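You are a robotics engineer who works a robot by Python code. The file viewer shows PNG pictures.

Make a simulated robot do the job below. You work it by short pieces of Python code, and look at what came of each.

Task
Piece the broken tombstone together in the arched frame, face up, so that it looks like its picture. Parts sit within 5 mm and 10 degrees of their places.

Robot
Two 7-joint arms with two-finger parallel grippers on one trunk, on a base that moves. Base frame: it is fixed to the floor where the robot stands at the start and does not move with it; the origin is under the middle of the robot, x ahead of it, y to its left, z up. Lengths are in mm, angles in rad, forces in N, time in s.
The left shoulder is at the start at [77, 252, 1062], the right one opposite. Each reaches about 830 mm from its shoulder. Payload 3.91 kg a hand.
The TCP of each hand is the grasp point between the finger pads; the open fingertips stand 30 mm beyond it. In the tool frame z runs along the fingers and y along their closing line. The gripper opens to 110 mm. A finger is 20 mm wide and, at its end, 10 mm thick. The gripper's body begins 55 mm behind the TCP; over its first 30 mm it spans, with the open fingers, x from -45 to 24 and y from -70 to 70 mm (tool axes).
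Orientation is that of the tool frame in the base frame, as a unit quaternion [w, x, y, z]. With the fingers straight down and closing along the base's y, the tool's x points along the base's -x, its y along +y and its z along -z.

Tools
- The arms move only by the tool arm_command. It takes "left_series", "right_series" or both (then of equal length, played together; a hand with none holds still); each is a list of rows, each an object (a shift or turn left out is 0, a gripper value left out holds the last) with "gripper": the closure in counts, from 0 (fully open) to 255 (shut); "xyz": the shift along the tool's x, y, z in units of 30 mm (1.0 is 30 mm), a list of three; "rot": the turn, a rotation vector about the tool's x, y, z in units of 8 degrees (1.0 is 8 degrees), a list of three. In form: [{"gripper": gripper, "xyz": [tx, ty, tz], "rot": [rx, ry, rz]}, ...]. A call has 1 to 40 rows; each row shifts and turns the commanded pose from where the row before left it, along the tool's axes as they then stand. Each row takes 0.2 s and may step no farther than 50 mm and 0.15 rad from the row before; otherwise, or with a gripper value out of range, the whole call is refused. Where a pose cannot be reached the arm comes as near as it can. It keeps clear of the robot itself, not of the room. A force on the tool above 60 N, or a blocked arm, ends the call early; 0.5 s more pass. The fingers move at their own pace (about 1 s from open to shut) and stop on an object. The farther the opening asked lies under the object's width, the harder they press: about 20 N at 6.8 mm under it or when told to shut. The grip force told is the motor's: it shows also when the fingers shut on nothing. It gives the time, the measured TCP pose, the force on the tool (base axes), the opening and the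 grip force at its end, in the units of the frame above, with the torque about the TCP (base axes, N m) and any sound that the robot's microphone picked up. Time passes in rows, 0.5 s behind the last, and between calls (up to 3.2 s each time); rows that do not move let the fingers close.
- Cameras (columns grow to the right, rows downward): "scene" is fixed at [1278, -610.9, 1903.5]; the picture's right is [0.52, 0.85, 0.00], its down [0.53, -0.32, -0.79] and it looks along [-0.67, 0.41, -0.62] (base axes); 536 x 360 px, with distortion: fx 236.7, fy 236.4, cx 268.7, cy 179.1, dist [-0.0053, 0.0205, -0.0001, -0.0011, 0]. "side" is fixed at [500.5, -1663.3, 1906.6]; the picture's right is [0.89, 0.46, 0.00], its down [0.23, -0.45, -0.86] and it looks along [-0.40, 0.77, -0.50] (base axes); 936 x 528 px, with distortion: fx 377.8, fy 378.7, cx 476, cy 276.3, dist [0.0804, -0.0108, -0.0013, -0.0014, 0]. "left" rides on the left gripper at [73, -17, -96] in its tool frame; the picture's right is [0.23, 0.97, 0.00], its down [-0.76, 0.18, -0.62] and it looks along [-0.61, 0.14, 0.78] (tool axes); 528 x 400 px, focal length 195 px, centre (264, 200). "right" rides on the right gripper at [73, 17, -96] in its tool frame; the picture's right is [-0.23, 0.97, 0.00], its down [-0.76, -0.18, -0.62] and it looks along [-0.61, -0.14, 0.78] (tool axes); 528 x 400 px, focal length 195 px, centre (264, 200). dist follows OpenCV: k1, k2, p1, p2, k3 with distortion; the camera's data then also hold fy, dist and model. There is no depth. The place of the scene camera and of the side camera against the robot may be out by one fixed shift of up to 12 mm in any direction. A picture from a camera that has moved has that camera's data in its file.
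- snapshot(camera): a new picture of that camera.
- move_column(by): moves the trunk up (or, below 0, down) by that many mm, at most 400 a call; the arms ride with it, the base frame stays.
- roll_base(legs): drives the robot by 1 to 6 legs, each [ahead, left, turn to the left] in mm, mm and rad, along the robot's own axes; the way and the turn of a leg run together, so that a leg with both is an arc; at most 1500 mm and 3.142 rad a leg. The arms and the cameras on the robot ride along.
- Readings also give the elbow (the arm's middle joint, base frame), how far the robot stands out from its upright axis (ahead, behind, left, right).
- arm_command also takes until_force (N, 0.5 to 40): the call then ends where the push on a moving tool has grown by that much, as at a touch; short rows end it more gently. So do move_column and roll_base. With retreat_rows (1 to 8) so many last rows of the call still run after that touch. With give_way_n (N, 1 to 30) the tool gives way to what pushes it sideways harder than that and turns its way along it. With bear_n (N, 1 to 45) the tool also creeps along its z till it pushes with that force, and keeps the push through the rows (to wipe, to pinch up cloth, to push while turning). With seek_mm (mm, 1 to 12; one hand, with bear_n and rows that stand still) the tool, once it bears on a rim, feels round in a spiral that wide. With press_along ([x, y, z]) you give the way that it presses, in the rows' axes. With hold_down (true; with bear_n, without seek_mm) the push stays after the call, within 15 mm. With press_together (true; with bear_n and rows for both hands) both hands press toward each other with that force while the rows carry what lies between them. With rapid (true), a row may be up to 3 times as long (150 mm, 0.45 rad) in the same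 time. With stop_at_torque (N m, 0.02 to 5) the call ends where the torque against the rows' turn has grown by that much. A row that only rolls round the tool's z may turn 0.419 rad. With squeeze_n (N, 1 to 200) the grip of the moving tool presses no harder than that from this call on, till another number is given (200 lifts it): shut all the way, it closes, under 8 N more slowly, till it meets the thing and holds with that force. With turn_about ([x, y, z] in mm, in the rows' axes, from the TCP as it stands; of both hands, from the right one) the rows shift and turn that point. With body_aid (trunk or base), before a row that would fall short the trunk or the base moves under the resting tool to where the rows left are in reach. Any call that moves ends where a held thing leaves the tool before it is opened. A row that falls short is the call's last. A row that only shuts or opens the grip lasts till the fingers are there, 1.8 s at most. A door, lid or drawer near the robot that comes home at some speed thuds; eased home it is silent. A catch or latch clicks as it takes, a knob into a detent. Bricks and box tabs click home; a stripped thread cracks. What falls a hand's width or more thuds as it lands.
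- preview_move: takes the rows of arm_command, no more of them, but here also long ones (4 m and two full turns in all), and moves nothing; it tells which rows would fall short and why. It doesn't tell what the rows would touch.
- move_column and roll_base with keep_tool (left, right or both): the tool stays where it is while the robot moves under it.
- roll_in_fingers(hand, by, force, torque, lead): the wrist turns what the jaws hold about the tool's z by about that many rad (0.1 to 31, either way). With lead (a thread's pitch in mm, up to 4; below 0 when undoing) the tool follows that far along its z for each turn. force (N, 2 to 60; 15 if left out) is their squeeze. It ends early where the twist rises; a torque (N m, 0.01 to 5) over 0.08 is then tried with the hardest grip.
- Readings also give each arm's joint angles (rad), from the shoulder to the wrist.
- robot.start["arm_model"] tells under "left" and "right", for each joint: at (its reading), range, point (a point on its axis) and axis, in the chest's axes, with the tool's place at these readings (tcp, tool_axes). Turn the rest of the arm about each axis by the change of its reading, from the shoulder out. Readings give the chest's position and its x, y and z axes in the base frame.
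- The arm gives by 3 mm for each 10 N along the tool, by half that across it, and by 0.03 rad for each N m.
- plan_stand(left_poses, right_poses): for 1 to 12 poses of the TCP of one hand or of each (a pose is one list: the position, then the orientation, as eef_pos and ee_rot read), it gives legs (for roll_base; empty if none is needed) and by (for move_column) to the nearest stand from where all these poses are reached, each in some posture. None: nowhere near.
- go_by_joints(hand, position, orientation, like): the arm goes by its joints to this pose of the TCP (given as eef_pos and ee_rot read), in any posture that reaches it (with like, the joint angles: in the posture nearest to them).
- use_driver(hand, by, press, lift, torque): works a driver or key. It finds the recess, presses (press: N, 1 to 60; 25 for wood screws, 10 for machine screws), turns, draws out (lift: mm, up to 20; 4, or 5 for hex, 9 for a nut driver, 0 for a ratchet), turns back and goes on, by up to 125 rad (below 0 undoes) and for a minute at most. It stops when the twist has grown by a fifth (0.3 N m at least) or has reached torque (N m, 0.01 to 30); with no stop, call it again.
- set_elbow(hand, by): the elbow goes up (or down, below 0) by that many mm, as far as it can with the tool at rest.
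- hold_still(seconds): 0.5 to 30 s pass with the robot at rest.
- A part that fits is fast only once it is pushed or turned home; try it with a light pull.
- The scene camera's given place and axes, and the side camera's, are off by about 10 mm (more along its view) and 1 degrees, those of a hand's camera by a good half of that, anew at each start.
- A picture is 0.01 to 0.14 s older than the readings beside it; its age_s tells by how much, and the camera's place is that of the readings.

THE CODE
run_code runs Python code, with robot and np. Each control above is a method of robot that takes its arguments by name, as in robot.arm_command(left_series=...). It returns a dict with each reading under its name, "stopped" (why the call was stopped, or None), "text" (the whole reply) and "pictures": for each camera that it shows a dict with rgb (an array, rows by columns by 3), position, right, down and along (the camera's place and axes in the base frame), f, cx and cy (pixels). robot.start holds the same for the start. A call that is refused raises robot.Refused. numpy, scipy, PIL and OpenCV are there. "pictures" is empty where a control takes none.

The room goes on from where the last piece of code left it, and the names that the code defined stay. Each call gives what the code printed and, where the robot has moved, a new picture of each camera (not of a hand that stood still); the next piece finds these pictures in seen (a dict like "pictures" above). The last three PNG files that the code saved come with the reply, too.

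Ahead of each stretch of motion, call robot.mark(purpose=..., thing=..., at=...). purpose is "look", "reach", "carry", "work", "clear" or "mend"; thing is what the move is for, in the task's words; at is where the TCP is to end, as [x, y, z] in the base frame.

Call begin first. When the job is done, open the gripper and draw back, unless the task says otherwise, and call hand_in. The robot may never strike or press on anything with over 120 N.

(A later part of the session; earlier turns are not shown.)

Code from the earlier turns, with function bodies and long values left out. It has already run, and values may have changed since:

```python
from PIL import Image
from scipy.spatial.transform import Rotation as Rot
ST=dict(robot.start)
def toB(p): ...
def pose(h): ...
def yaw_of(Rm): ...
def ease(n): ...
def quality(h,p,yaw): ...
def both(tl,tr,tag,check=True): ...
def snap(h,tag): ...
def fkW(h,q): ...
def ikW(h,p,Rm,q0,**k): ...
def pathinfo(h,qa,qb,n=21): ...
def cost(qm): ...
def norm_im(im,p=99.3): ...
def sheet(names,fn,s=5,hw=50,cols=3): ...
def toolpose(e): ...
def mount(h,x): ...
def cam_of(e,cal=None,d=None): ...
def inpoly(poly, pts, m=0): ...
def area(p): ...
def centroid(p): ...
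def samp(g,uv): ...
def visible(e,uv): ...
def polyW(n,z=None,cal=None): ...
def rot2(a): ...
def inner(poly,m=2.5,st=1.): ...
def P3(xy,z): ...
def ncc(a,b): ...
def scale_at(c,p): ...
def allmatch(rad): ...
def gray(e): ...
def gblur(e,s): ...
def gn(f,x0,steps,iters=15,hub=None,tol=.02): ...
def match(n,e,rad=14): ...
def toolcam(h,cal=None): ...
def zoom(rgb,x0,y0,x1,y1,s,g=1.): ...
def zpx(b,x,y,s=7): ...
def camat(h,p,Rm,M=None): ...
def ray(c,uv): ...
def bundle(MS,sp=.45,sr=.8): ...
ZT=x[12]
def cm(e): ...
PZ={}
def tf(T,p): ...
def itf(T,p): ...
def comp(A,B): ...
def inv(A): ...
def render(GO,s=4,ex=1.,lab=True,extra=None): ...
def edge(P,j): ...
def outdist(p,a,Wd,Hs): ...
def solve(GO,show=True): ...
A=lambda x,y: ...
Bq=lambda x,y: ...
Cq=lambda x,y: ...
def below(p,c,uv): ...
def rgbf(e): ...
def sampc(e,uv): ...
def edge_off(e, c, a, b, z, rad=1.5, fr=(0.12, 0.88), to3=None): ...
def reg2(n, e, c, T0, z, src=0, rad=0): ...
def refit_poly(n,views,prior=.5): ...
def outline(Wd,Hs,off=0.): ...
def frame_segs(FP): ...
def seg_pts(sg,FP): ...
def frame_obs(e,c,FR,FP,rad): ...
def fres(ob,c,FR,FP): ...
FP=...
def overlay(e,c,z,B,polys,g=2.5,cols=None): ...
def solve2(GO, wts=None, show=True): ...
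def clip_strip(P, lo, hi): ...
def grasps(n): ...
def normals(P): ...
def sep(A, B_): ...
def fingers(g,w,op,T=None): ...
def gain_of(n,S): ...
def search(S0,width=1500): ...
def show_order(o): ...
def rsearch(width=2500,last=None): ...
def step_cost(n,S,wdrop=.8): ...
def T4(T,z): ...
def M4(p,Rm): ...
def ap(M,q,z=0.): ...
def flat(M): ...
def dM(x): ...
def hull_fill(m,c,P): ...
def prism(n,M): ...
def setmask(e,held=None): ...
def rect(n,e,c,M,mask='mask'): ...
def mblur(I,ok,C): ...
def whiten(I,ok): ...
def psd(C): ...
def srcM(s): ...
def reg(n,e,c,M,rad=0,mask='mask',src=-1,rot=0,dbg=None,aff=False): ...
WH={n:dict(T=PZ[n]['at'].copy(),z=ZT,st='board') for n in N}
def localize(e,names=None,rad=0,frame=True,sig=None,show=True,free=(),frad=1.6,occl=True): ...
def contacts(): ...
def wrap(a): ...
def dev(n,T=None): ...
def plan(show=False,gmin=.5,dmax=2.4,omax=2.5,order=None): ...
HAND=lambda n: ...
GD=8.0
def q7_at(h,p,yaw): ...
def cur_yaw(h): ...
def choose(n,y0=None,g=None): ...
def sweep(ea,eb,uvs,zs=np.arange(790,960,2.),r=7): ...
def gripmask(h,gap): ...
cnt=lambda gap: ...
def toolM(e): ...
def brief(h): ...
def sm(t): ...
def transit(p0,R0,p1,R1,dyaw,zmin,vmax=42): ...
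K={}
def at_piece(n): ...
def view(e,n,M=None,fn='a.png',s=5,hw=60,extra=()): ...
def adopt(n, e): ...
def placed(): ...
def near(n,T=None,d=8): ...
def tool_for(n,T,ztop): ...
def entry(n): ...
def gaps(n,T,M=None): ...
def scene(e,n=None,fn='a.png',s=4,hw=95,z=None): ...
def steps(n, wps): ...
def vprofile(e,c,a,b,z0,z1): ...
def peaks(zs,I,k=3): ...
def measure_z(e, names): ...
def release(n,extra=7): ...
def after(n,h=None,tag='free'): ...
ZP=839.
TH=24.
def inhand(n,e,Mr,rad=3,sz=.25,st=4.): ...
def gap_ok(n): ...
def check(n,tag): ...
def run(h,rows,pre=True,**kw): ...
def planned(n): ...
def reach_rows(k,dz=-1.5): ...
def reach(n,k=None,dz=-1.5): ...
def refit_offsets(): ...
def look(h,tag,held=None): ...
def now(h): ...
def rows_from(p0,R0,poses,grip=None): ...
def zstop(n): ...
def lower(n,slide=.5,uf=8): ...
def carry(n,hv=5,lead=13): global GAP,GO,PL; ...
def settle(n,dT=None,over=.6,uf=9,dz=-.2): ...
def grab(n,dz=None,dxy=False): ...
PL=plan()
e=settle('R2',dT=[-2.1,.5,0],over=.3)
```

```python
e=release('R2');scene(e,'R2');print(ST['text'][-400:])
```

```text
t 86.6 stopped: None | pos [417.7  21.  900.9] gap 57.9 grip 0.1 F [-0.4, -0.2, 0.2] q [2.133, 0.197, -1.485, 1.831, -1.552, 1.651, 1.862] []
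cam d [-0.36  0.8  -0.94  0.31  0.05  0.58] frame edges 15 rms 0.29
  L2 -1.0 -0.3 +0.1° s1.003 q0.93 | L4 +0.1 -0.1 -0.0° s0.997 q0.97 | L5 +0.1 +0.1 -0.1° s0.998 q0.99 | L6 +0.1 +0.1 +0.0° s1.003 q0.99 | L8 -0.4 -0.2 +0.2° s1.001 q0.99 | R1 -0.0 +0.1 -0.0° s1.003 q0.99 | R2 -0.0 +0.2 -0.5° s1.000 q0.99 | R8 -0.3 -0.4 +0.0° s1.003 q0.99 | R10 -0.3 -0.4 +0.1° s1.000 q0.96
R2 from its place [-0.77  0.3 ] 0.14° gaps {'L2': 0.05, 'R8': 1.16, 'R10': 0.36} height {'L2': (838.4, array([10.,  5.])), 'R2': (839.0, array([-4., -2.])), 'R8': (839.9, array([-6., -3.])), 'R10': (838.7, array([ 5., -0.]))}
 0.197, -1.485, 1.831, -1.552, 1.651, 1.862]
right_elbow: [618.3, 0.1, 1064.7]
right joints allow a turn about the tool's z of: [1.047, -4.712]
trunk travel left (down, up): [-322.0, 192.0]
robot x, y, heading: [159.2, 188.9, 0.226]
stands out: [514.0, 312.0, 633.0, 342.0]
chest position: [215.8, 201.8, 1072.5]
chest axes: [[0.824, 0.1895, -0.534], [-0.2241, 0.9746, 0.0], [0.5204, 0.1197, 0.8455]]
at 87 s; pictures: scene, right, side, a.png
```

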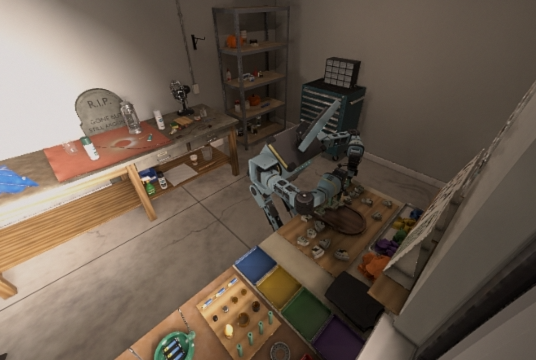

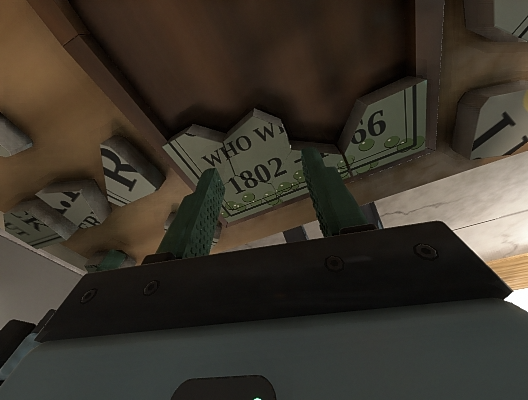

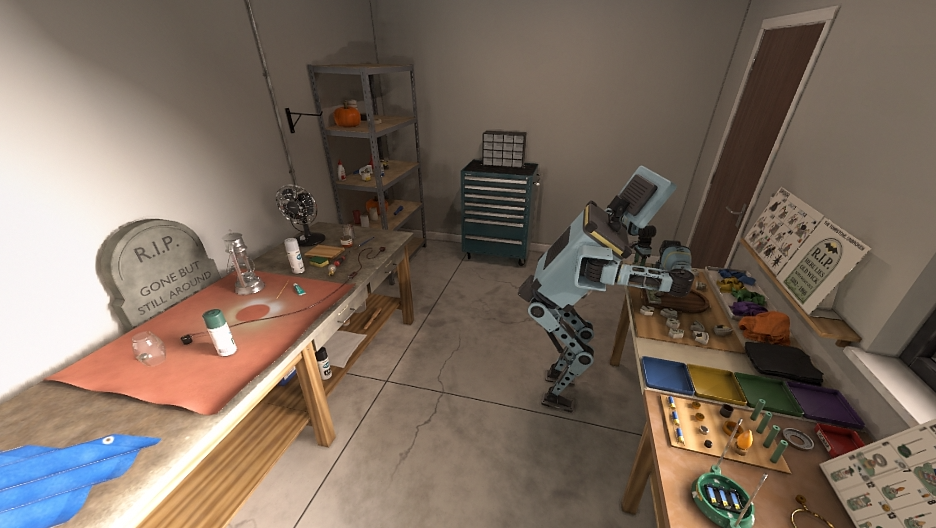

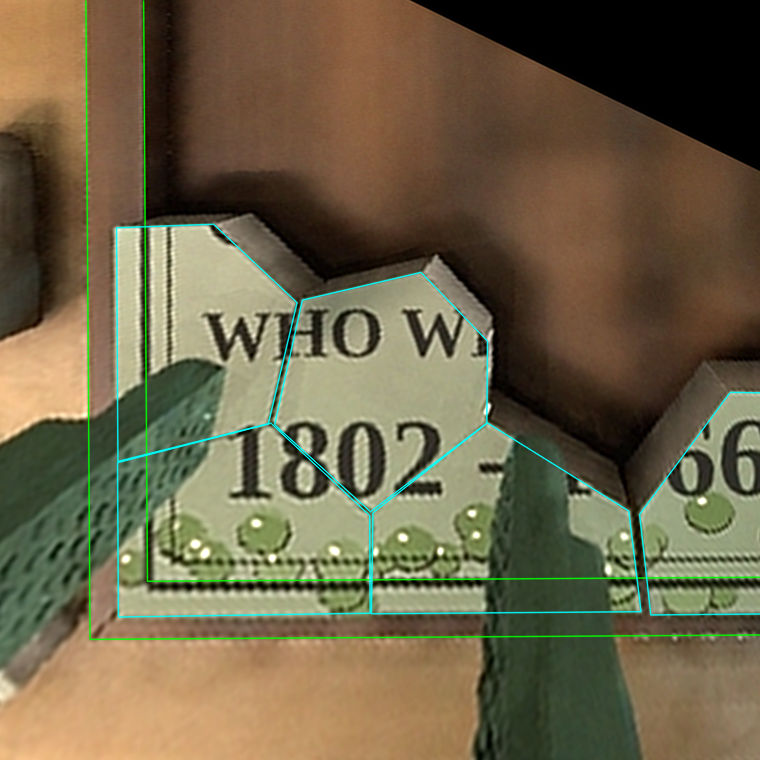

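```python
ORDER='R10 R8 L2 L8 R2 L1 L4 L3 R5 R3 L7 L9 R9 R4 L10 R7 R6 L6 L5 R1'.split();PL=plan()
e=reach('R5',planned('R5'),dz=-1.0)
at_piece('L1');e=grab('L1');view(e,'L1',toolM(e)@K['L1']['Mr']);assert gap_ok('L1')
e=carry('L1',hv=5.5);scene(e,'L1',fn='b.png');print(gaps('L1',entry('L1')),gaps('L1',PL['L1']['T']))
```

```text
R5 yaw -1.82 -> -3.33 A 1 2.0 drop
t 90.4 stopped: None | pos [ 447.8 -322.4  852.5] gap 68.8 grip 0.0 F [0.0, -0.2, -0.4] q [1.988, 1.164, -1.454, 2.07, -1.63, 1.583, -0.419] []
cam d [-0.93 -0.89  0.86  0.01 -0.08  0.1 ] frame edges 0 rms 0.00
  R4 +0.2 +0.1 -0.1° s1.000 q0.99 | R5 +0.2 +0.1 -0.1° s1.000 q0.99 | R7 -0.1 +0.1 +0.1° s1.000 q0.99
grip point in tool axes [-0.62  1.21 -0.76] turn 0.2° tilt [-0.4  0.1] tool [ 449.1 -323.   852.3] aim [ 450.  -324.   853.1]
cam d [ 0.2  -0.07  0.16 -0.16 -0.06  0.08] frame edges 0 rms 0.00
  L1 +0.0 +0.0 -0.0° s1.002 q0.99 | L6 -0.1 +0.0 -0.1° s1.002 q0.99
grip point in tool axes [0.3  0.5  0.63] turn -0.1° tilt [-1.9 -0.9] tool [352.2 307.4 853.7] aim [351.9 307.7 853.1]
outline moved by [0.2 0.1 0.3 0.2 0. ]
t 91.4 stopped: None | pos [351.7 307.5 853.9] gap 50.4 grip 19.7 F [0.4, 0.3, 0.5] q [1.95, 1.321, -1.436, 2.423, 1.504, -1.573, 1.414] ['left_mean force: [-0.12, -0.05, 0.04]', 'right_mean force: [0.12, -0.18, 0.29]']
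cam d [ 0.2  -0.03  0.25 -0.12 -0.06  0.09] frame edges 0 rms 0.00
  L6 -0.1 +0.0 -0.1° s1.002 q0.99
in hand: shift [ 0.12 -0.32  0.03] tilt mrad [0.6 0.4] turn 0.01° q 1.00 res 0.01
piece top at [345.96 309.45 831.17] tilt [ 0.1 -0.1] width 50.8 depth 7.4
t 94.9 stopped: None | pos [424.2 -29.3 889.9] gap 50.4 grip 19.8 F [0.1, -0.4, -0.1] q [2.105, 0.157, -1.471, 1.778, 1.555, -1.674, 2.632] []
in hand: shift [ 0.06  0.   -0.03] tilt mrad [-1.2 -0.4] turn -0.11° q 0.99 res 0.01
cam d [-0.93 -0.26  1.33 -0.1  -0.92  0.14] frame edges 20 rms 0.23
  L2 +0.3 +0.2 -0.1° s1.003 q0.97 | L8 +0.3 +0.1 -0.0° s1.002 q0.98
piece: off goal [ 1.46 -1.26] -0.55° entry [ 2.9 -0.9] clear 2.2 bottom over floor 28.88 tilt [-2.2 -1.7] gaps {'L2': 2.52, 'L8': 0.66, 'R2': 2.57}
{'L2': 3.38, 'L8': 2.03, 'R2': 2.25} {'L2': 0.42, 'L8': 0.95, 'R2': 1.41}
at 95 s; pictures: scene, right, left, side, a.png, b.png
```

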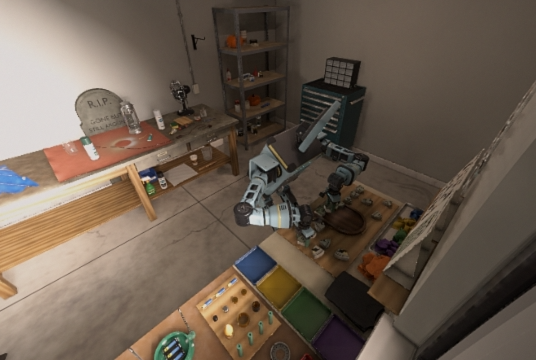

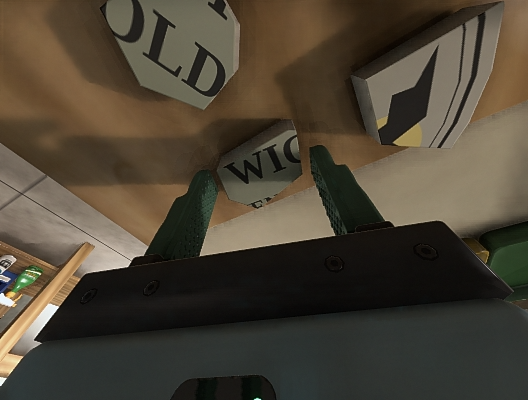

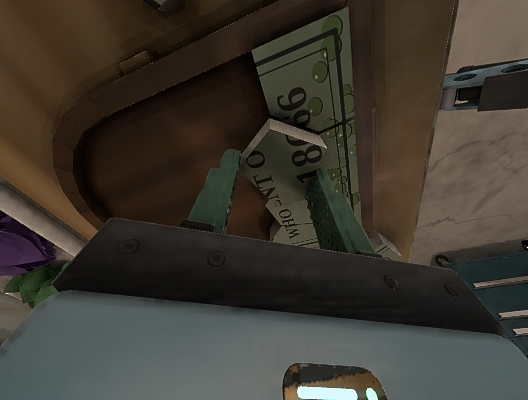

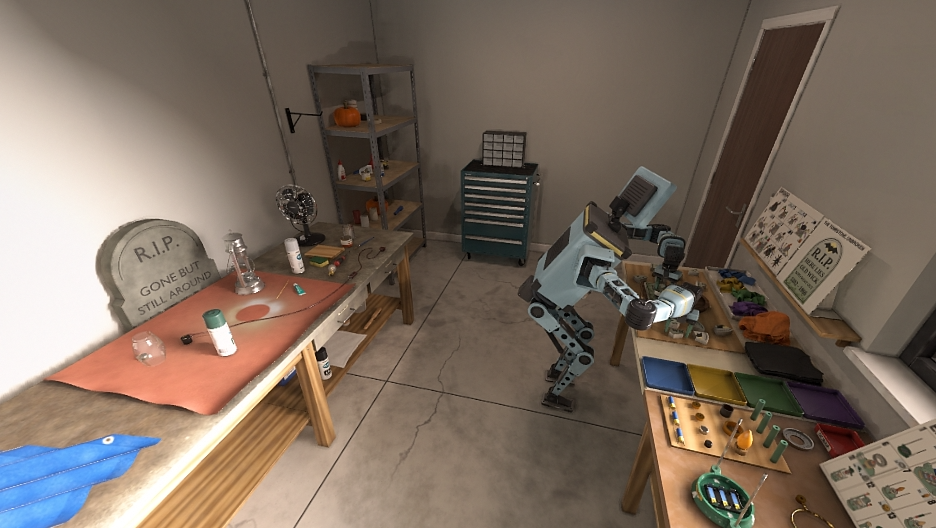

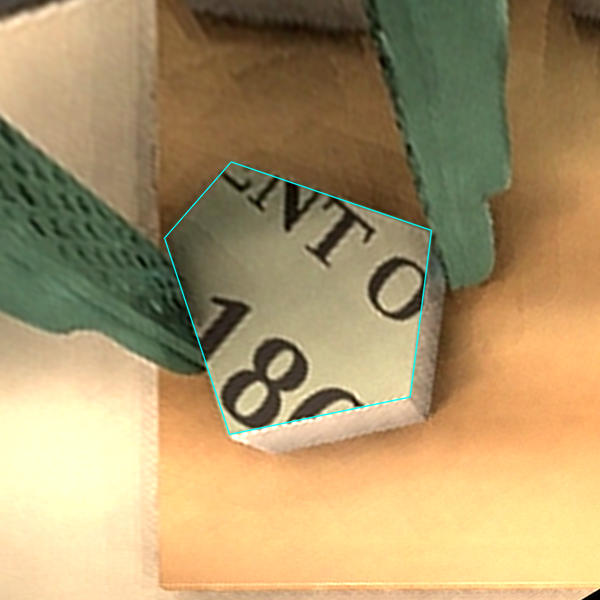

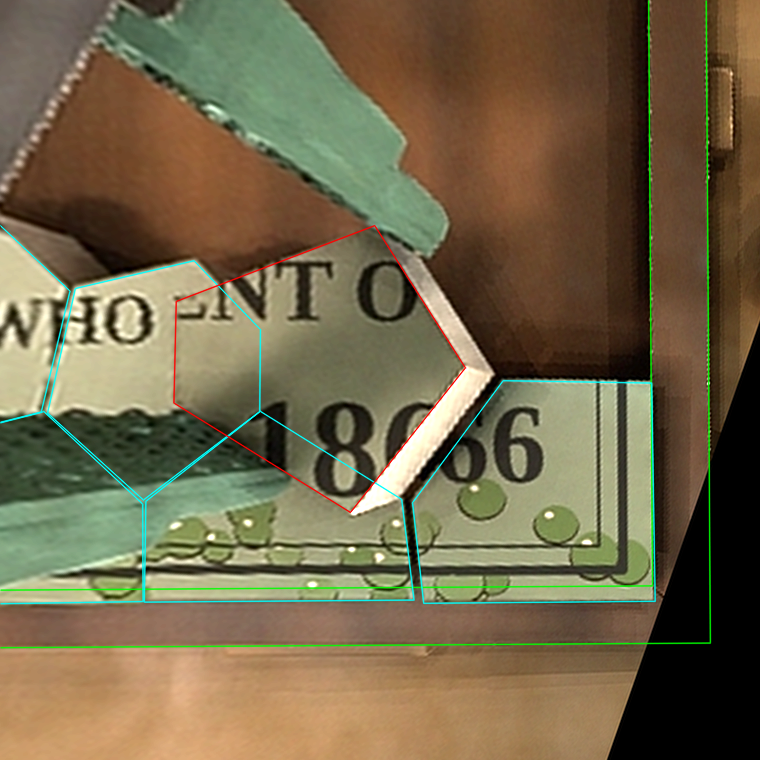

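```python
def lower(n,slide=.55,uf=8,yk=.6):
    k=K[n];E=entry(n);Tg=PL[n]['T'].copy();z0=k['z'];z1=zstop(n)
    E[2]=Tg[2]=k['T'][2]+yk*(Tg[2]-k['T'][2]) if abs(Tg[2]-k['T'][2])<.016 else Tg[2];Ts=E+(Tg-E)*slide
    zc=(ZP if near(n) else FP['z'])+TH+2.5;zc=min(zc,z0-.5);far=np.linalg.norm((E-k['T'])[:2])>2
    wps=([(k['T']+(E-k['T'])*.7,(z0+zc)/2)] if far else [])+[(E,zc)]
    m=max(2,int(np.ceil((zc-z1)/4.8)));wps+=[(E,z) for z in np.linspace(zc,z1+.6,m+1)[1:]]+[(Ts,z1)]
    robot.mark(purpose='carry',thing='tombstone piece',at=toB(tool_for(n,Tg,ZP+(z1-ZP-1.5 if k['drop'] else 0))[:3,3]).tolist())
    run(k['h'],steps(n,wps),pre=False,until_force=uf);print('aimed at',(Ts-Tg)[:2].round(2),round(z1-ZP,1));return check(n,'low')
e=lower('L1');scene(e,'L1');
```

```text
t 96.4 stopped: None | pos [425.6 -30.3 871.6] gap 50.1 grip 19.8 F [1.2, 0.0, 0.8] q [2.072, 0.162, -1.492, 1.778, 1.524, -1.648, 2.634] []
aimed at [ 1.32 -0.39] 9.9
in hand: shift [ 0.07  0.01 -0.07] tilt mrad [-1.  -0.3] turn -0.09° q 0.99 res 0.01
cam d [-0.16 -0.25  0.1  -0.22 -1.15 -0.03] frame edges 20 rms 0.23
  L2 -0.2 -0.0 -0.1° s0.998 q0.97 | L8 +0.3 +0.1 -0.0° s1.002 q0.99 | R2 +0.4 +0.2 +0.2° s1.002 q0.98
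piece: off goal [ 2.09 -1.25] 0.01° entry [ 2.9 -0.9] clear 2.2 bottom over floor 10.21 tilt [2.8 3. ] gaps {'L2': 2.85, 'L8': 1.22, 'R2': 2.64}
at 96 s; pictures: scene, left, side, a.png
```

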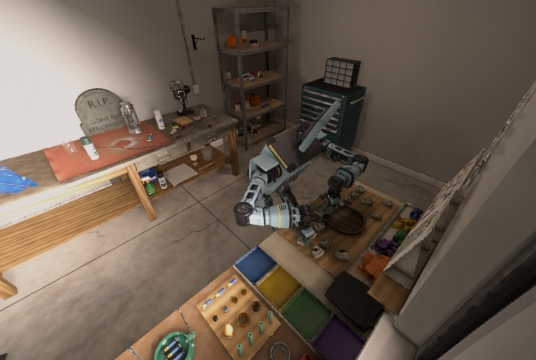

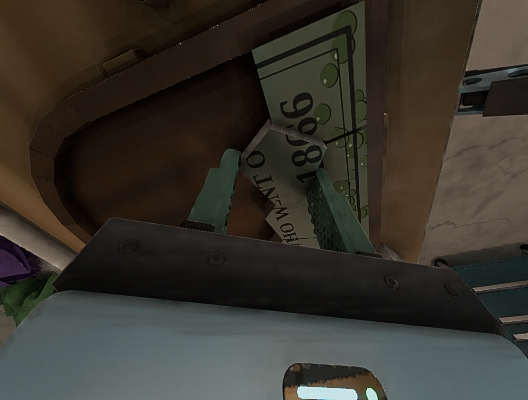

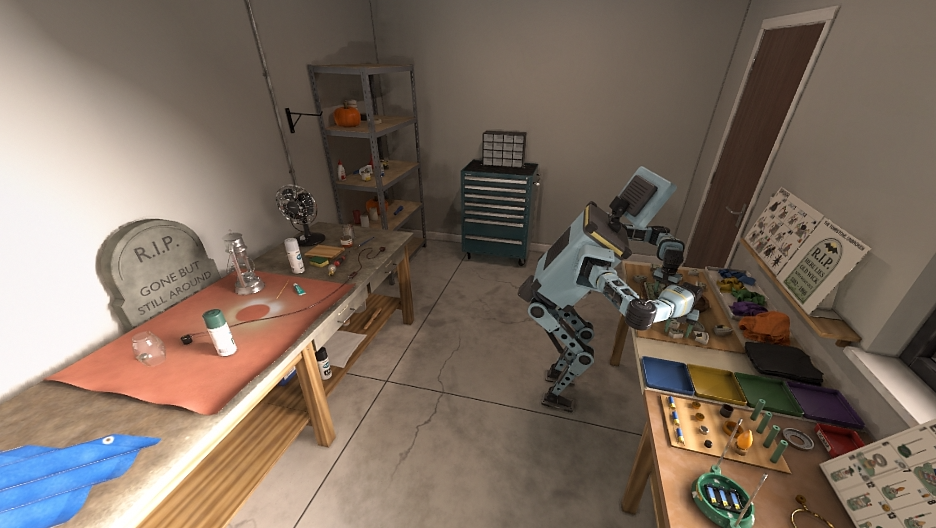

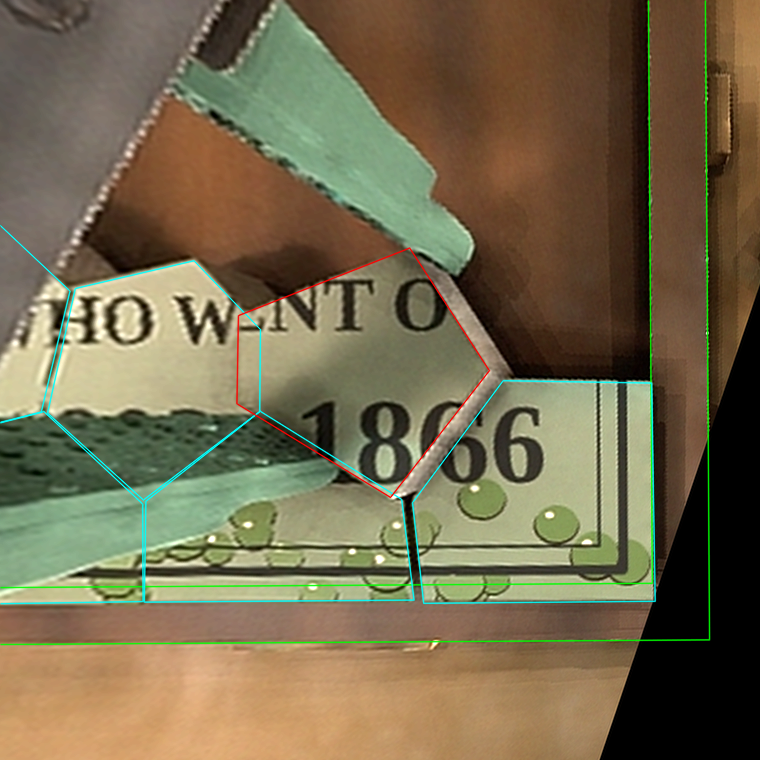

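```python
def settle(n,dT=None,over=.5,uf=9,dz=-.2,z1=None,hold=0):
    k=K[n];d=PL[n]['T']-k['T'] if dT is None else np.array(dT,float);L=np.linalg.norm(d[:2])
    if L>.3: d[:2]*=1+over/L
    p0,R0=now(k['h']);Rz=Rot.from_euler('z',d[2]).as_matrix();c=np.r_[k['T'][:2],p0[2]];p1=c+Rz@(p0-c)+np.r_[d[:2],0];R1=Rz@R0
    if z1 is None: z1=min(0,(ZP+(30-k['Mr'][2,3])+1.5 if k['drop'] else ZP+dz)-k['z'])
    ps=[(p0+(p1-p0)*.7,R1),(p1+[0,0,z1],R1)] if k['drop'] else [(p1+[0,0,z1*.1],R1),(p1+[0,0,z1*.35],R1),(p1+[0,0,z1],R1)]
    robot.mark(purpose='carry',thing='tombstone piece',at=toB(ps[-1][0]).tolist())
    run(k['h'],rows_from(p0,R0,ps)+[{}]*hold,pre=False,until_force=uf);print('asked',d[:2].round(2),'%.2f°'%np.degrees(d[2]),round(z1,1),'torque',ST[k['h']+'_wrist_torque']);return check(n,'set')
e=settle('L1',z1=-.3);scene(e,'L1');
```

```text
t 97.1 stopped: None | pos [424.3 -29.4 871.8] gap 50.1 grip 19.7 F [0.2, -0.3, 1.6] q [2.07, 0.168, -1.492, 1.791, 1.524, -1.649, 2.641] []
asked [-2.52  1.51] -0.01° -0.3 torque [0.04, 0.0, 0.0]
in hand: shift [ 0.07  0.01 -0.05] tilt mrad [-0.8 -0.5] turn -0.10° q 0.99 res 0.01
cam d [-0.41 -0.83 -0.57 -0.28 -1.03  0.01] frame edges 20 rms 0.22
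  L2 -0.5 +0.3 +0.2° s1.000 q0.97 | L8 +0.3 +0.1 -0.0° s1.003 q0.99 | R2 +0.3 +0.2 +0.1° s1.004 q0.98
piece: off goal [-0.04  0.38] 0.03° entry [ 2.9 -0.9] clear 2.2 bottom over floor 10.38 tilt [3.8 3.9] gaps {'L2': 0.18, 'L8': 1.24, 'R2': 1.03}
at 97 s; pictures: scene, side, a.png
```

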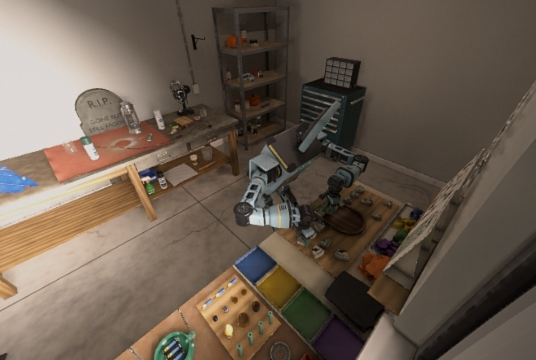

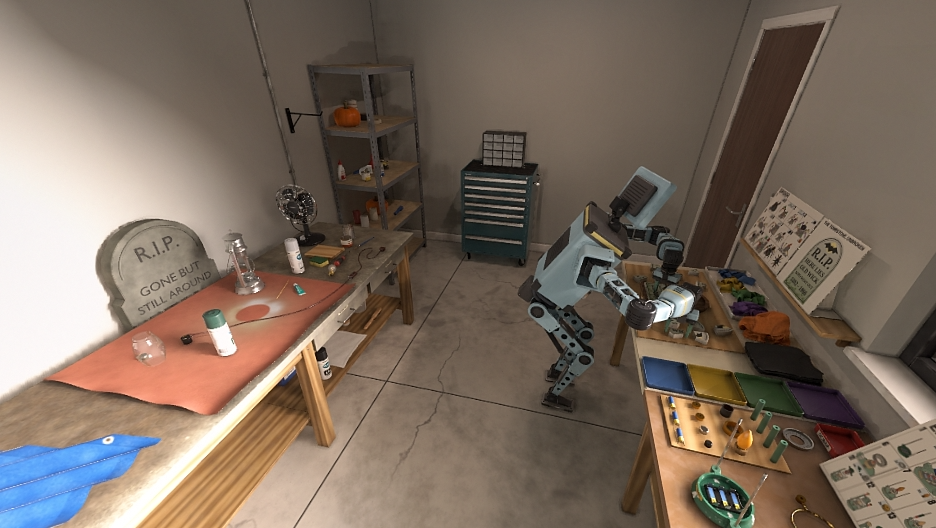

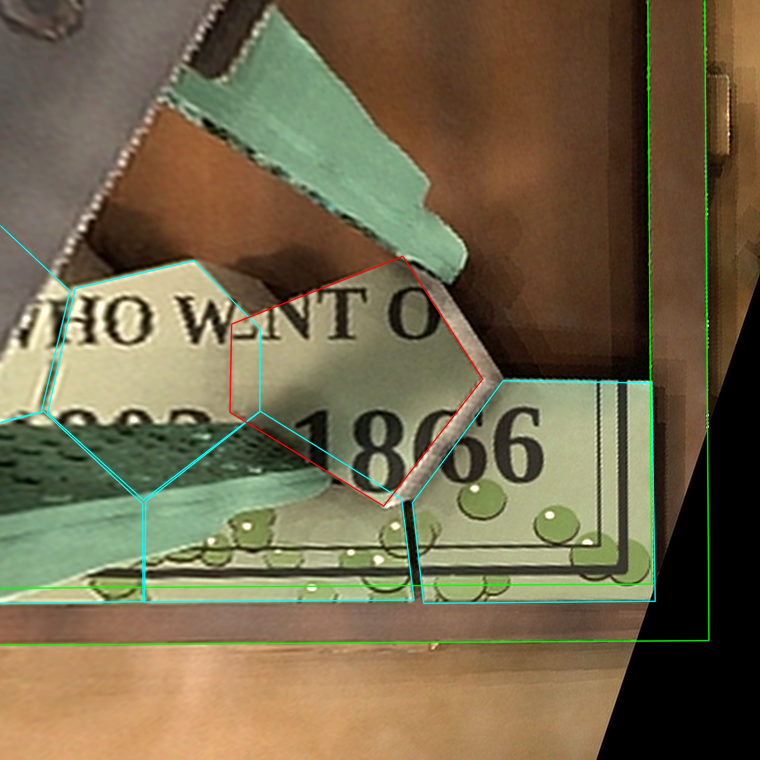

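```python
TIP={'left':3.0,'right':2.2}   # fingertips meet things about this much sooner than the camera model says
def zstop(n):
    k=K[n];depth=30-k['Mr'][2,3]
    return ZP+(depth+TIP[k['h']]+1.0 if k['drop'] else 2.6)
def settle(n,dT=None,over=.5,uf=9,dz=-.1,z1=None,hold=0):
    k=K[n];d=PL[n]['T']-k['T'] if dT is None else np.array(dT,float);L=np.linalg.norm(d[:2])
    if L>.3: d[:2]*=1+over/L
    p0,R0=now(k['h']);Rz=Rot.from_euler('z',d[2]).as_matrix();c=np.r_[k['T'][:2],p0[2]];p1=c+Rz@(p0-c)+np.r_[d[:2],0];R1=Rz@R0
    if z1 is None: z1=min(0,(zstop(n)-.3 if k['drop'] else ZP+dz)-k['z'])
    ps=[(p0+(p1-p0)*.7,R1),(p1+[0,0,z1],R1)] if k['drop'] else [(p1+[0,0,z1*.1],R1),(p1+[0,0,z1*.35],R1),(p1+[0,0,z1],R1)]
    robot.mark(purpose='carry',thing='tombstone piece',at=toB(ps[-1][0]).tolist())
    run(k['h'],rows_from(p0,R0,ps)+[{}]*hold,pre=False,until_force=uf);print('asked',d[:2].round(2),'%.2f°'%np.degrees(d[2]),round(z1,1),'torque',ST[k['h']+'_wrist_torque']);return check(n,'set')
e=release('L1');im=scene(e,'L1',fn=None);PL=plan()
assert abs(measure_z(e,['L1'])['L1'][0]-ZP)<1.2
GD=7.
e=reach('L4',planned('L4'),dz=-.5);Image.fromarray(np.hstack([im,view(e,'L4',fn=None,s=4,hw=95)])).save('a.png')
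```

```text
t 98.8 stopped: None | pos [421.6 -26.3 898.2] gap 57.6 grip 0.0 F [-0.1, -0.4, -0.4] q [2.107, 0.169, -1.449, 1.794, 1.571, -1.691, 2.646] []
cam d [-1.34  0.05  0.44 -0.2  -0.75  0.27] frame edges 22 rms 0.21
  L1 +1.1 -0.0 +0.5° s0.999 q0.99 | L2 +0.8 -0.2 +0.0° s1.003 q0.97 | L8 +0.6 +0.1 +0.0° s1.002 q0.99 | R2 +0.7 +0.2 +0.1° s1.003 q0.98 | R8 +0.5 +0.1 -0.1° s1.006 q0.96
L1 from its place [-0.13  0.38] 0.54° gaps {'L2': 0.13, 'L8': 1.62, 'R2': 1.2} height {'L1': (838.8, array([-3., -5.])), 'L2': (839.4, array([ 0., -5.])), 'L8': (839.2, array([ 3., -1.])), 'R2': (840.1, array([ -1., -10.]))}
L4 yaw -1.68 -> -0.01 A 1 -4.0 drop
t 104.4 stopped: None | pos [447.1 310.2 854.3] gap 69.3 grip 0.0 F [0.9, 0.5, -1.0] q [1.969, 1.133, -1.415, 2.082, 1.511, -1.607, -0.737] []
cam d [ 0.   -0.02  0.6  -0.06 -0.    0.  ] frame edges 0 rms 0.00
  L4 -0.1 +1.6 -0.1° s0.994 q0.99
grip point in tool axes [2.57 0.27 0.03] turn 0.4° tilt [-1.3  0. ] tool [448.1 313.1 854.1] aim [448.7 314.  854.1]
at 104 s; pictures: scene, left, side, a.png
```

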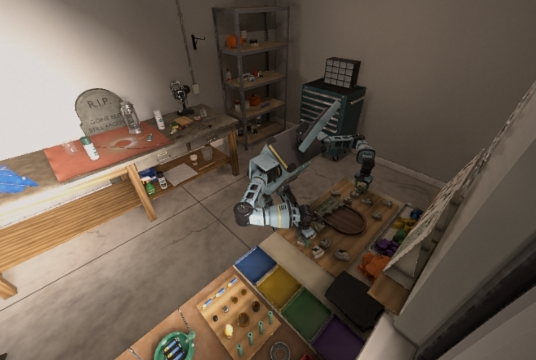

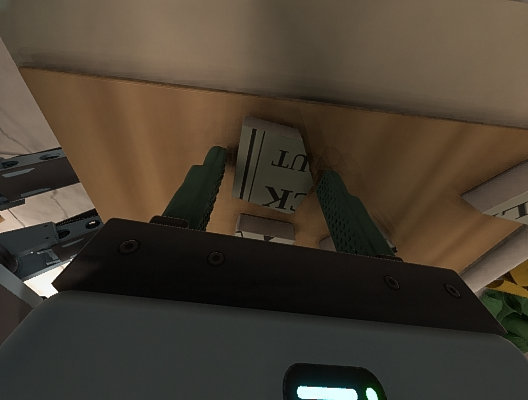

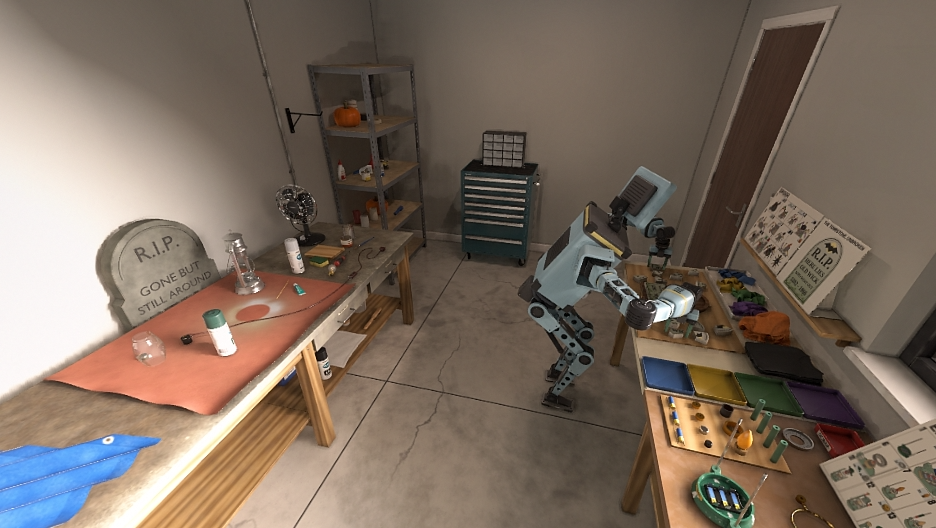

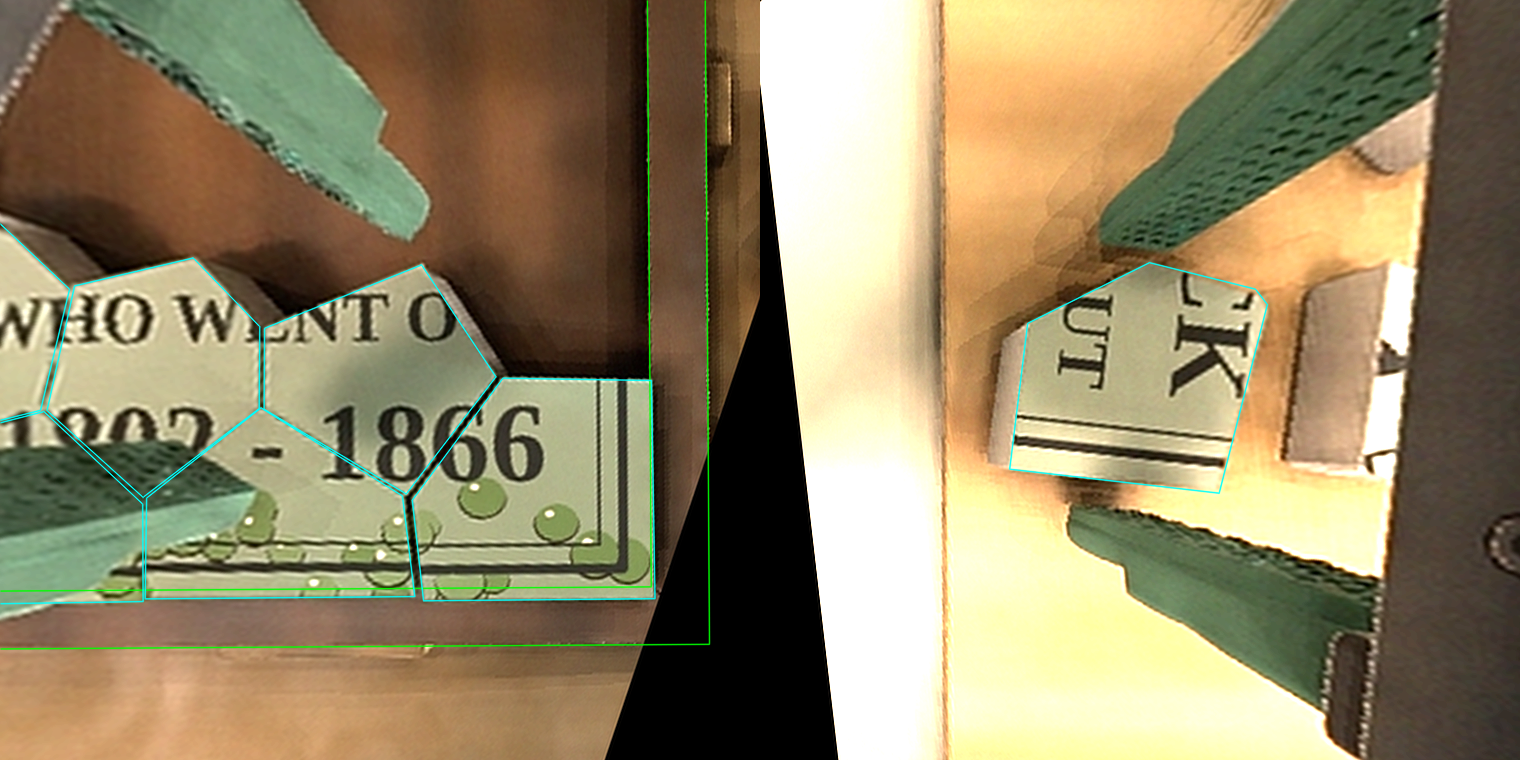

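```python
def vertex_off(n):
    k=K[n];P=ap(np.linalg.inv(toolM(k['e0']))@T4(WH[n]['T'],ZT),PZ[n]['poly']);out=[]
    for sg in(1,-1):
        y=sg*P[:,1];i=np.where(y>y.max()-.8)[0];out.append(P[i,0].round(1).tolist())
    print('contacts along the pads',out)
vertex_off('L4')
e=grab('L4',dz=0);view(e,'L4',toolM(e)@K['L4']['Mr']);assert gap_ok('L4')
e=carry('L4',hv=5.5);scene(e,'L4',fn='b.png');print(gaps('L4',entry('L4')),gaps('L4',PL['L4']['T']))
```

```text
contacts along the pads [[-0.6], [28.6, -24.2]]
outline moved by [0.3 0.1 0.1 0.1 1.1 0.4]
t 105.5 stopped: None | pos [447.1 310.  854. ] gap 54.8 grip 19.8 F [-0.4, 0.0, -0.4] q [1.969, 1.131, -1.417, 2.082, 1.51, -1.606, -0.735] ['left_mean force: [0.38, 0.06, 0.12]', 'right_mean force: [-0.19, -0.17, 0.11]']
cam d [0. 0. 0. 0. 0. 0.] frame edges 0 rms 0.00
  
in hand: shift [-0.23  0.35  0.27] tilt mrad [-0.6 -1.9] turn -0.01° q 0.99 res 0.02
piece top at [446.27 311.94 830.41] tilt [-1.5  0.3] width 55.3 depth 7.2
t 109.7 stopped: None | pos [451.7 -69.5 889.9] gap 54.8 grip 20.8 F [0.1, -0.2, -1.2] q [2.096, 0.035, -1.473, 1.571, 1.525, -1.667, 1.527] []
in hand: shift [-0.02  0.    0.06] tilt mrad [-0.5 -1.1] turn 0.01° q 0.99 res 0.01
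cam d [-0.02 -0.22  0.34 -0.11 -0.04 -0.07] frame edges 8 rms 0.28
  L1 -0.3 -0.0 -0.1° s0.999 q0.99 | L2 -0.3 +0.0 -0.1° s1.001 q0.97 | L6 +0.6 -0.0 +0.2° s1.003 q0.99 | L8 -0.4 +0.1 -0.1° s1.001 q0.99 | R2 -0.3 -0.1 -0.1° s1.000 q0.99 | R3 +0.3 +0.1 -0.2° s0.998 q0.99 | R4 +0.2 +0.1 -0.1° s0.999 q0.99 | R6 +0.2 +0.0 +0.0° s1.005 q0.99 | R7 -0.1 +0.1 +0.0° s0.999 q0.99 | R8 -0.2 -0.1 +0.1° s1.004 q0.99 | R10 +0.4 +0.2 -0.0° s0.998 q0.98
piece: off goal [4.24 2.23] -0.40° entry [4.5 1.9] clear 2.2 bottom over floor 28.48 tilt [-6.8 -3. ] gaps {'L1': 1.74, 'L8': 5.11, 'wallR': 2.29}
{'L1': 2.26, 'L8': 5.55, 'wallR': 2.14} {'L1': 1.39, 'L8': 1.09, 'wallR': 0.24}
at 110 s; pictures: scene, left, side, a.png, b.png
```

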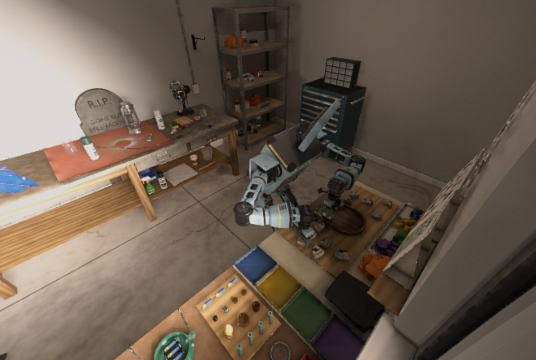

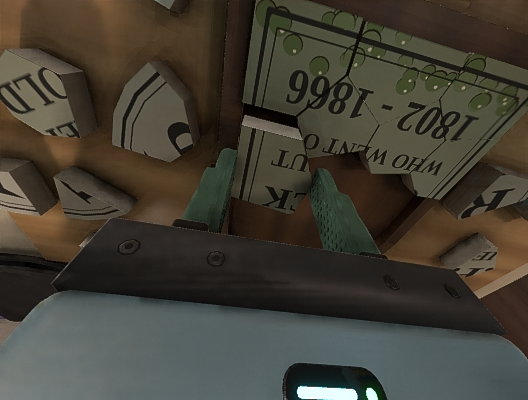

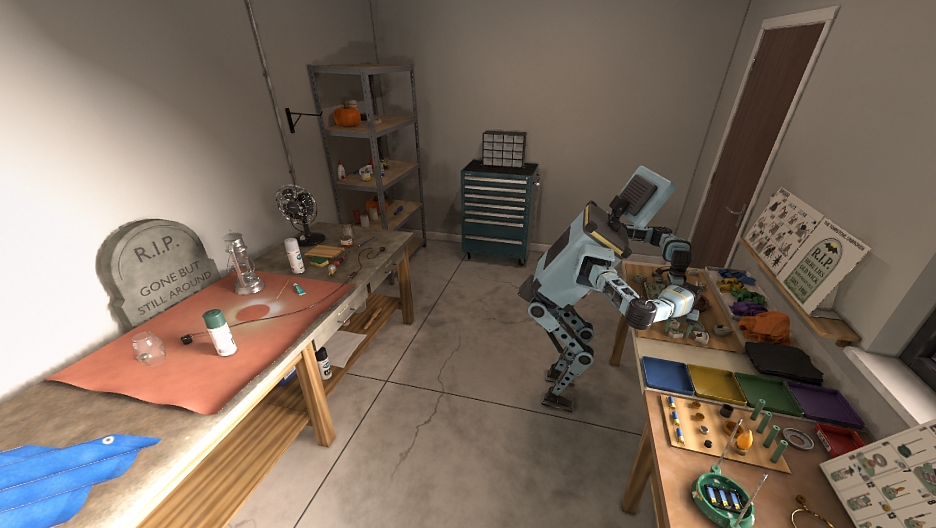

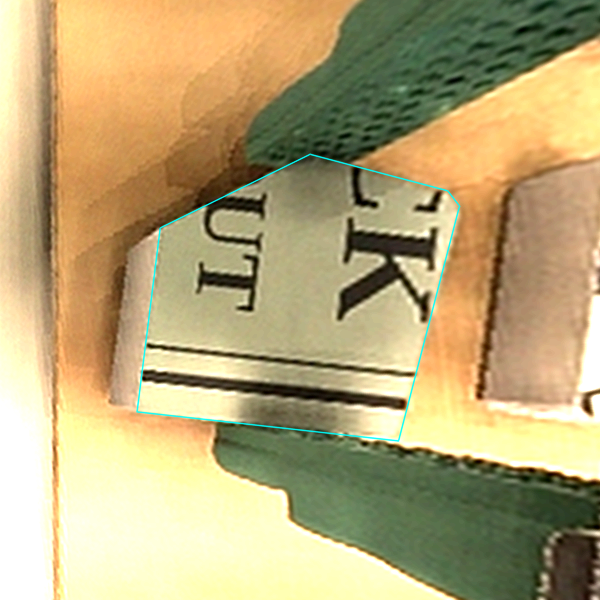

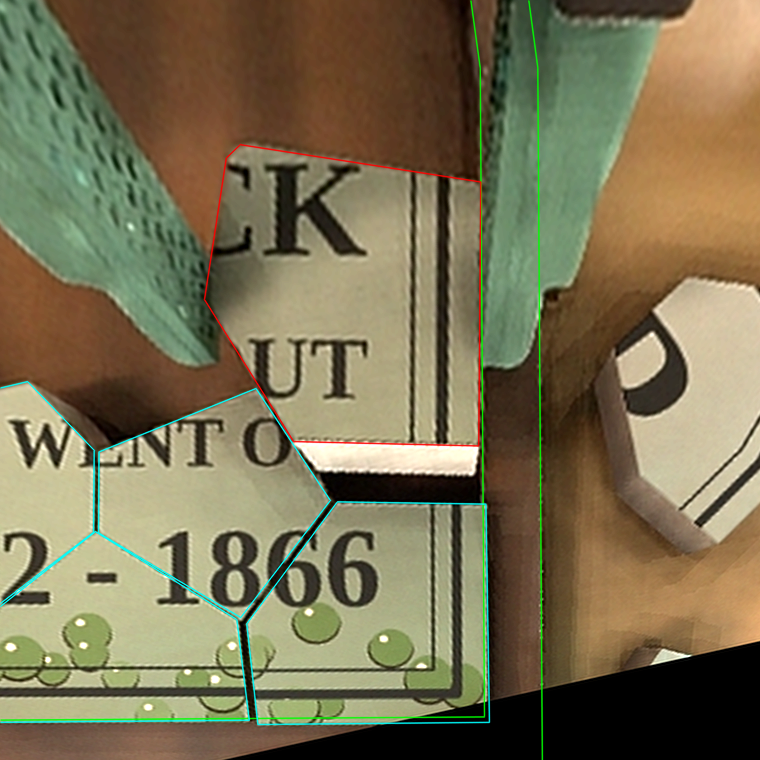

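```python
e=lower('L4',slide=.55);scene(e,'L4');
```

```text
t 111.2 stopped: None | pos [450.2 -72.3 872.6] gap 54.8 grip 19.8 F [-0.8, -0.4, -0.4] q [2.065, 0.031, -1.491, 1.566, 1.504, -1.648, 1.531] []
aimed at [2.02 0.87] 11.3
in hand: shift [-0.02  0.02  0.08] tilt mrad [-0.5 -1.1] turn 0.03° q 0.99 res 0.01
cam d [-0.24  0.53  1.02  0.25  0.06 -0.59] frame edges 6 rms 0.30
  L1 -0.3 -0.0 -0.0° s1.000 q0.99 | L2 -0.2 -0.0 -0.1° s1.001 q0.97 | L6 +0.5 -0.0 +0.4° s1.007 q0.99 | L8 -0.4 +0.0 -0.1° s1.001 q0.99 | R2 -0.3 -0.1 -0.0° s0.999 q0.99 | R3 +0.3 +0.1 -0.2° s0.998 q0.98 | R4 +0.2 +0.2 -0.2° s0.998 q0.99 | R6 +0.2 +0.1 +0.1° s1.001 q0.99 | R8 -0.2 -0.1 +0.1° s1.004 q0.99 | R10 +0.3 +0.2 +0.1° s0.999 q0.98
piece: off goal [2.57 0.84] 0.09° entry [4.5 1.9] clear 2.2 bottom over floor 10.63 tilt [ 4.8 -3.3] gaps {'L1': 2.15, 'L8': 3.64, 'wallR': 1.1}
at 111 s; pictures: scene, left, side, a.png
```

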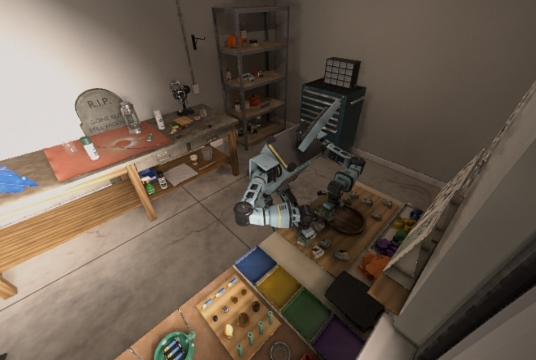

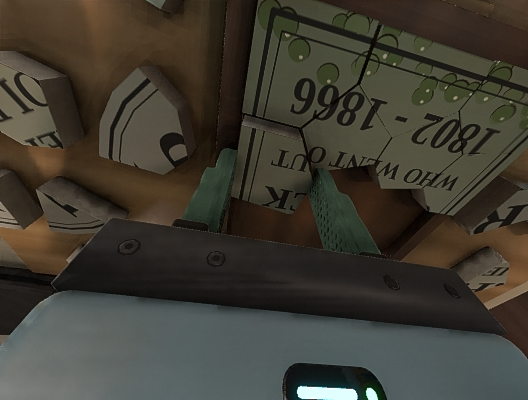

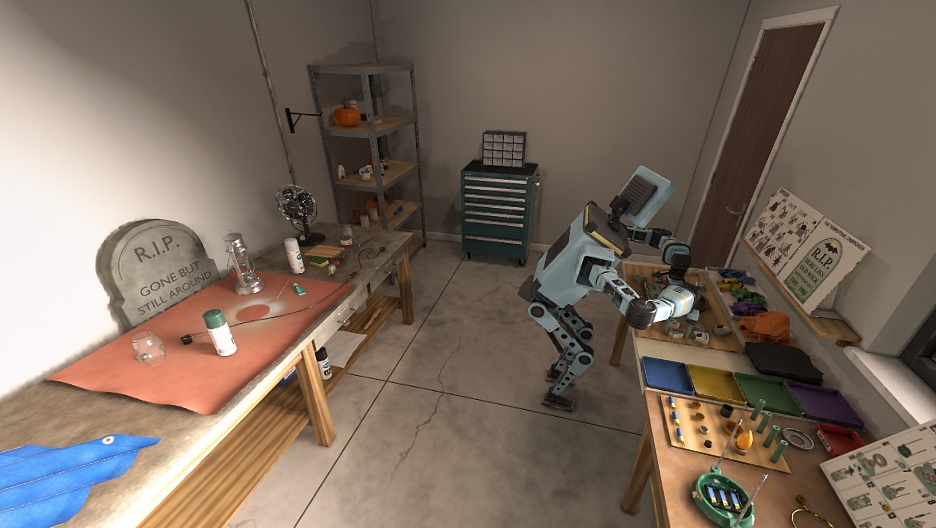

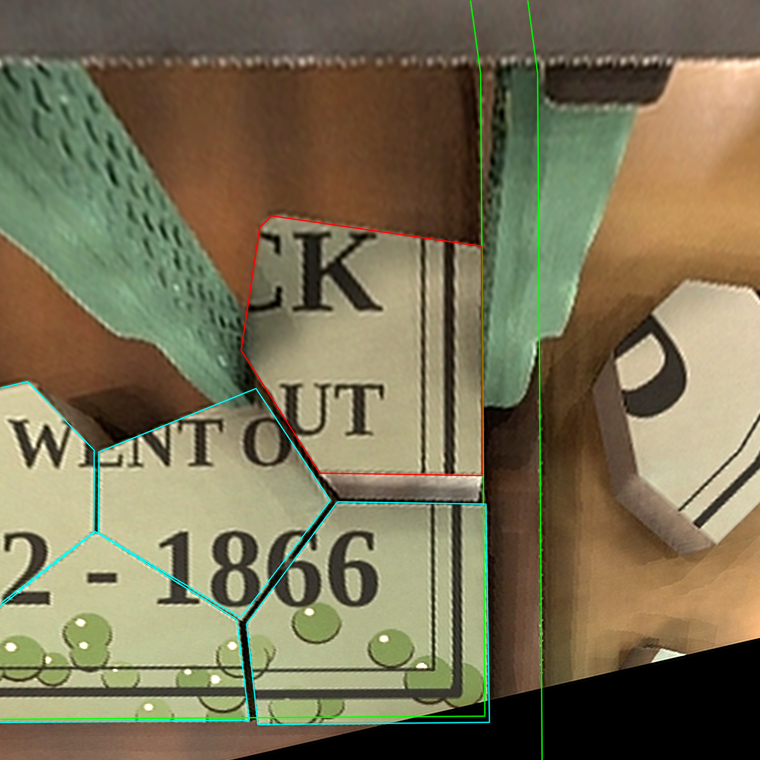

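```python
def refresh(e,w=.7):
    for m,o in e['loc'].items():
        if WH[m]['st']=='placed' and o['ncc']>.9 and o['res']<1.7 and o['fr']>.55: WH[m]['T']=WH[m]['T']+w*(o['T']-WH[m]['T'])
refresh(e,1.)
e=settle('L4',dT=[-3.2,-.25,0],over=.3,z1=0);scene(e,'L4');
```

```text
t 112.1 stopped: None | pos [446.9 -72.2 871.5] gap 54.8 grip 20.2 F [0.4, 0.0, -1.0] q [2.063, 0.03, -1.491, 1.578, 1.504, -1.649, 1.546] []
asked [-3.5  -0.27] 0.00° 0 torque [-0.01, -0.06, 0.04]
in hand: shift [-0.02  0.02  0.09] tilt mrad [-0.2 -0.6] turn 0.03° q 0.99 res 0.01
cam d [ 0.25 -0.57 -0.42 -1.11 -0.46  1.55] frame edges 4 rms 0.28
  L1 -0.1 +0.0 -0.1° s1.000 q0.99 | L2 -0.1 +0.1 -0.0° s1.001 q0.97 | L6 +0.6 -0.1 +0.1° s1.004 q0.99 | L8 -0.2 +0.0 -0.1° s1.002 q0.98 | R2 -0.0 +0.0 -0.1° s0.999 q0.99 | R3 +0.1 +0.0 -0.2° s0.998 q0.98 | R4 +0.0 +0.0 -0.1° s0.999 q0.99 | R6 -0.2 +0.0 +0.1° s0.998 q0.99 | R8 +0.0 +0.0 -0.2° s1.003 q0.99 | R10 +0.0 +0.1 -0.1° s0.999 q0.98
piece: off goal [-1.64  0.06] 0.13° entry [4.5 1.9] clear 2.2 bottom over floor 10.31 tilt [ 6.3 -2.6] gaps {'L1': 0.64, 'L8': -0.23, 'wallR': 0.36}
at 112 s; pictures: scene, left, side, a.png
```

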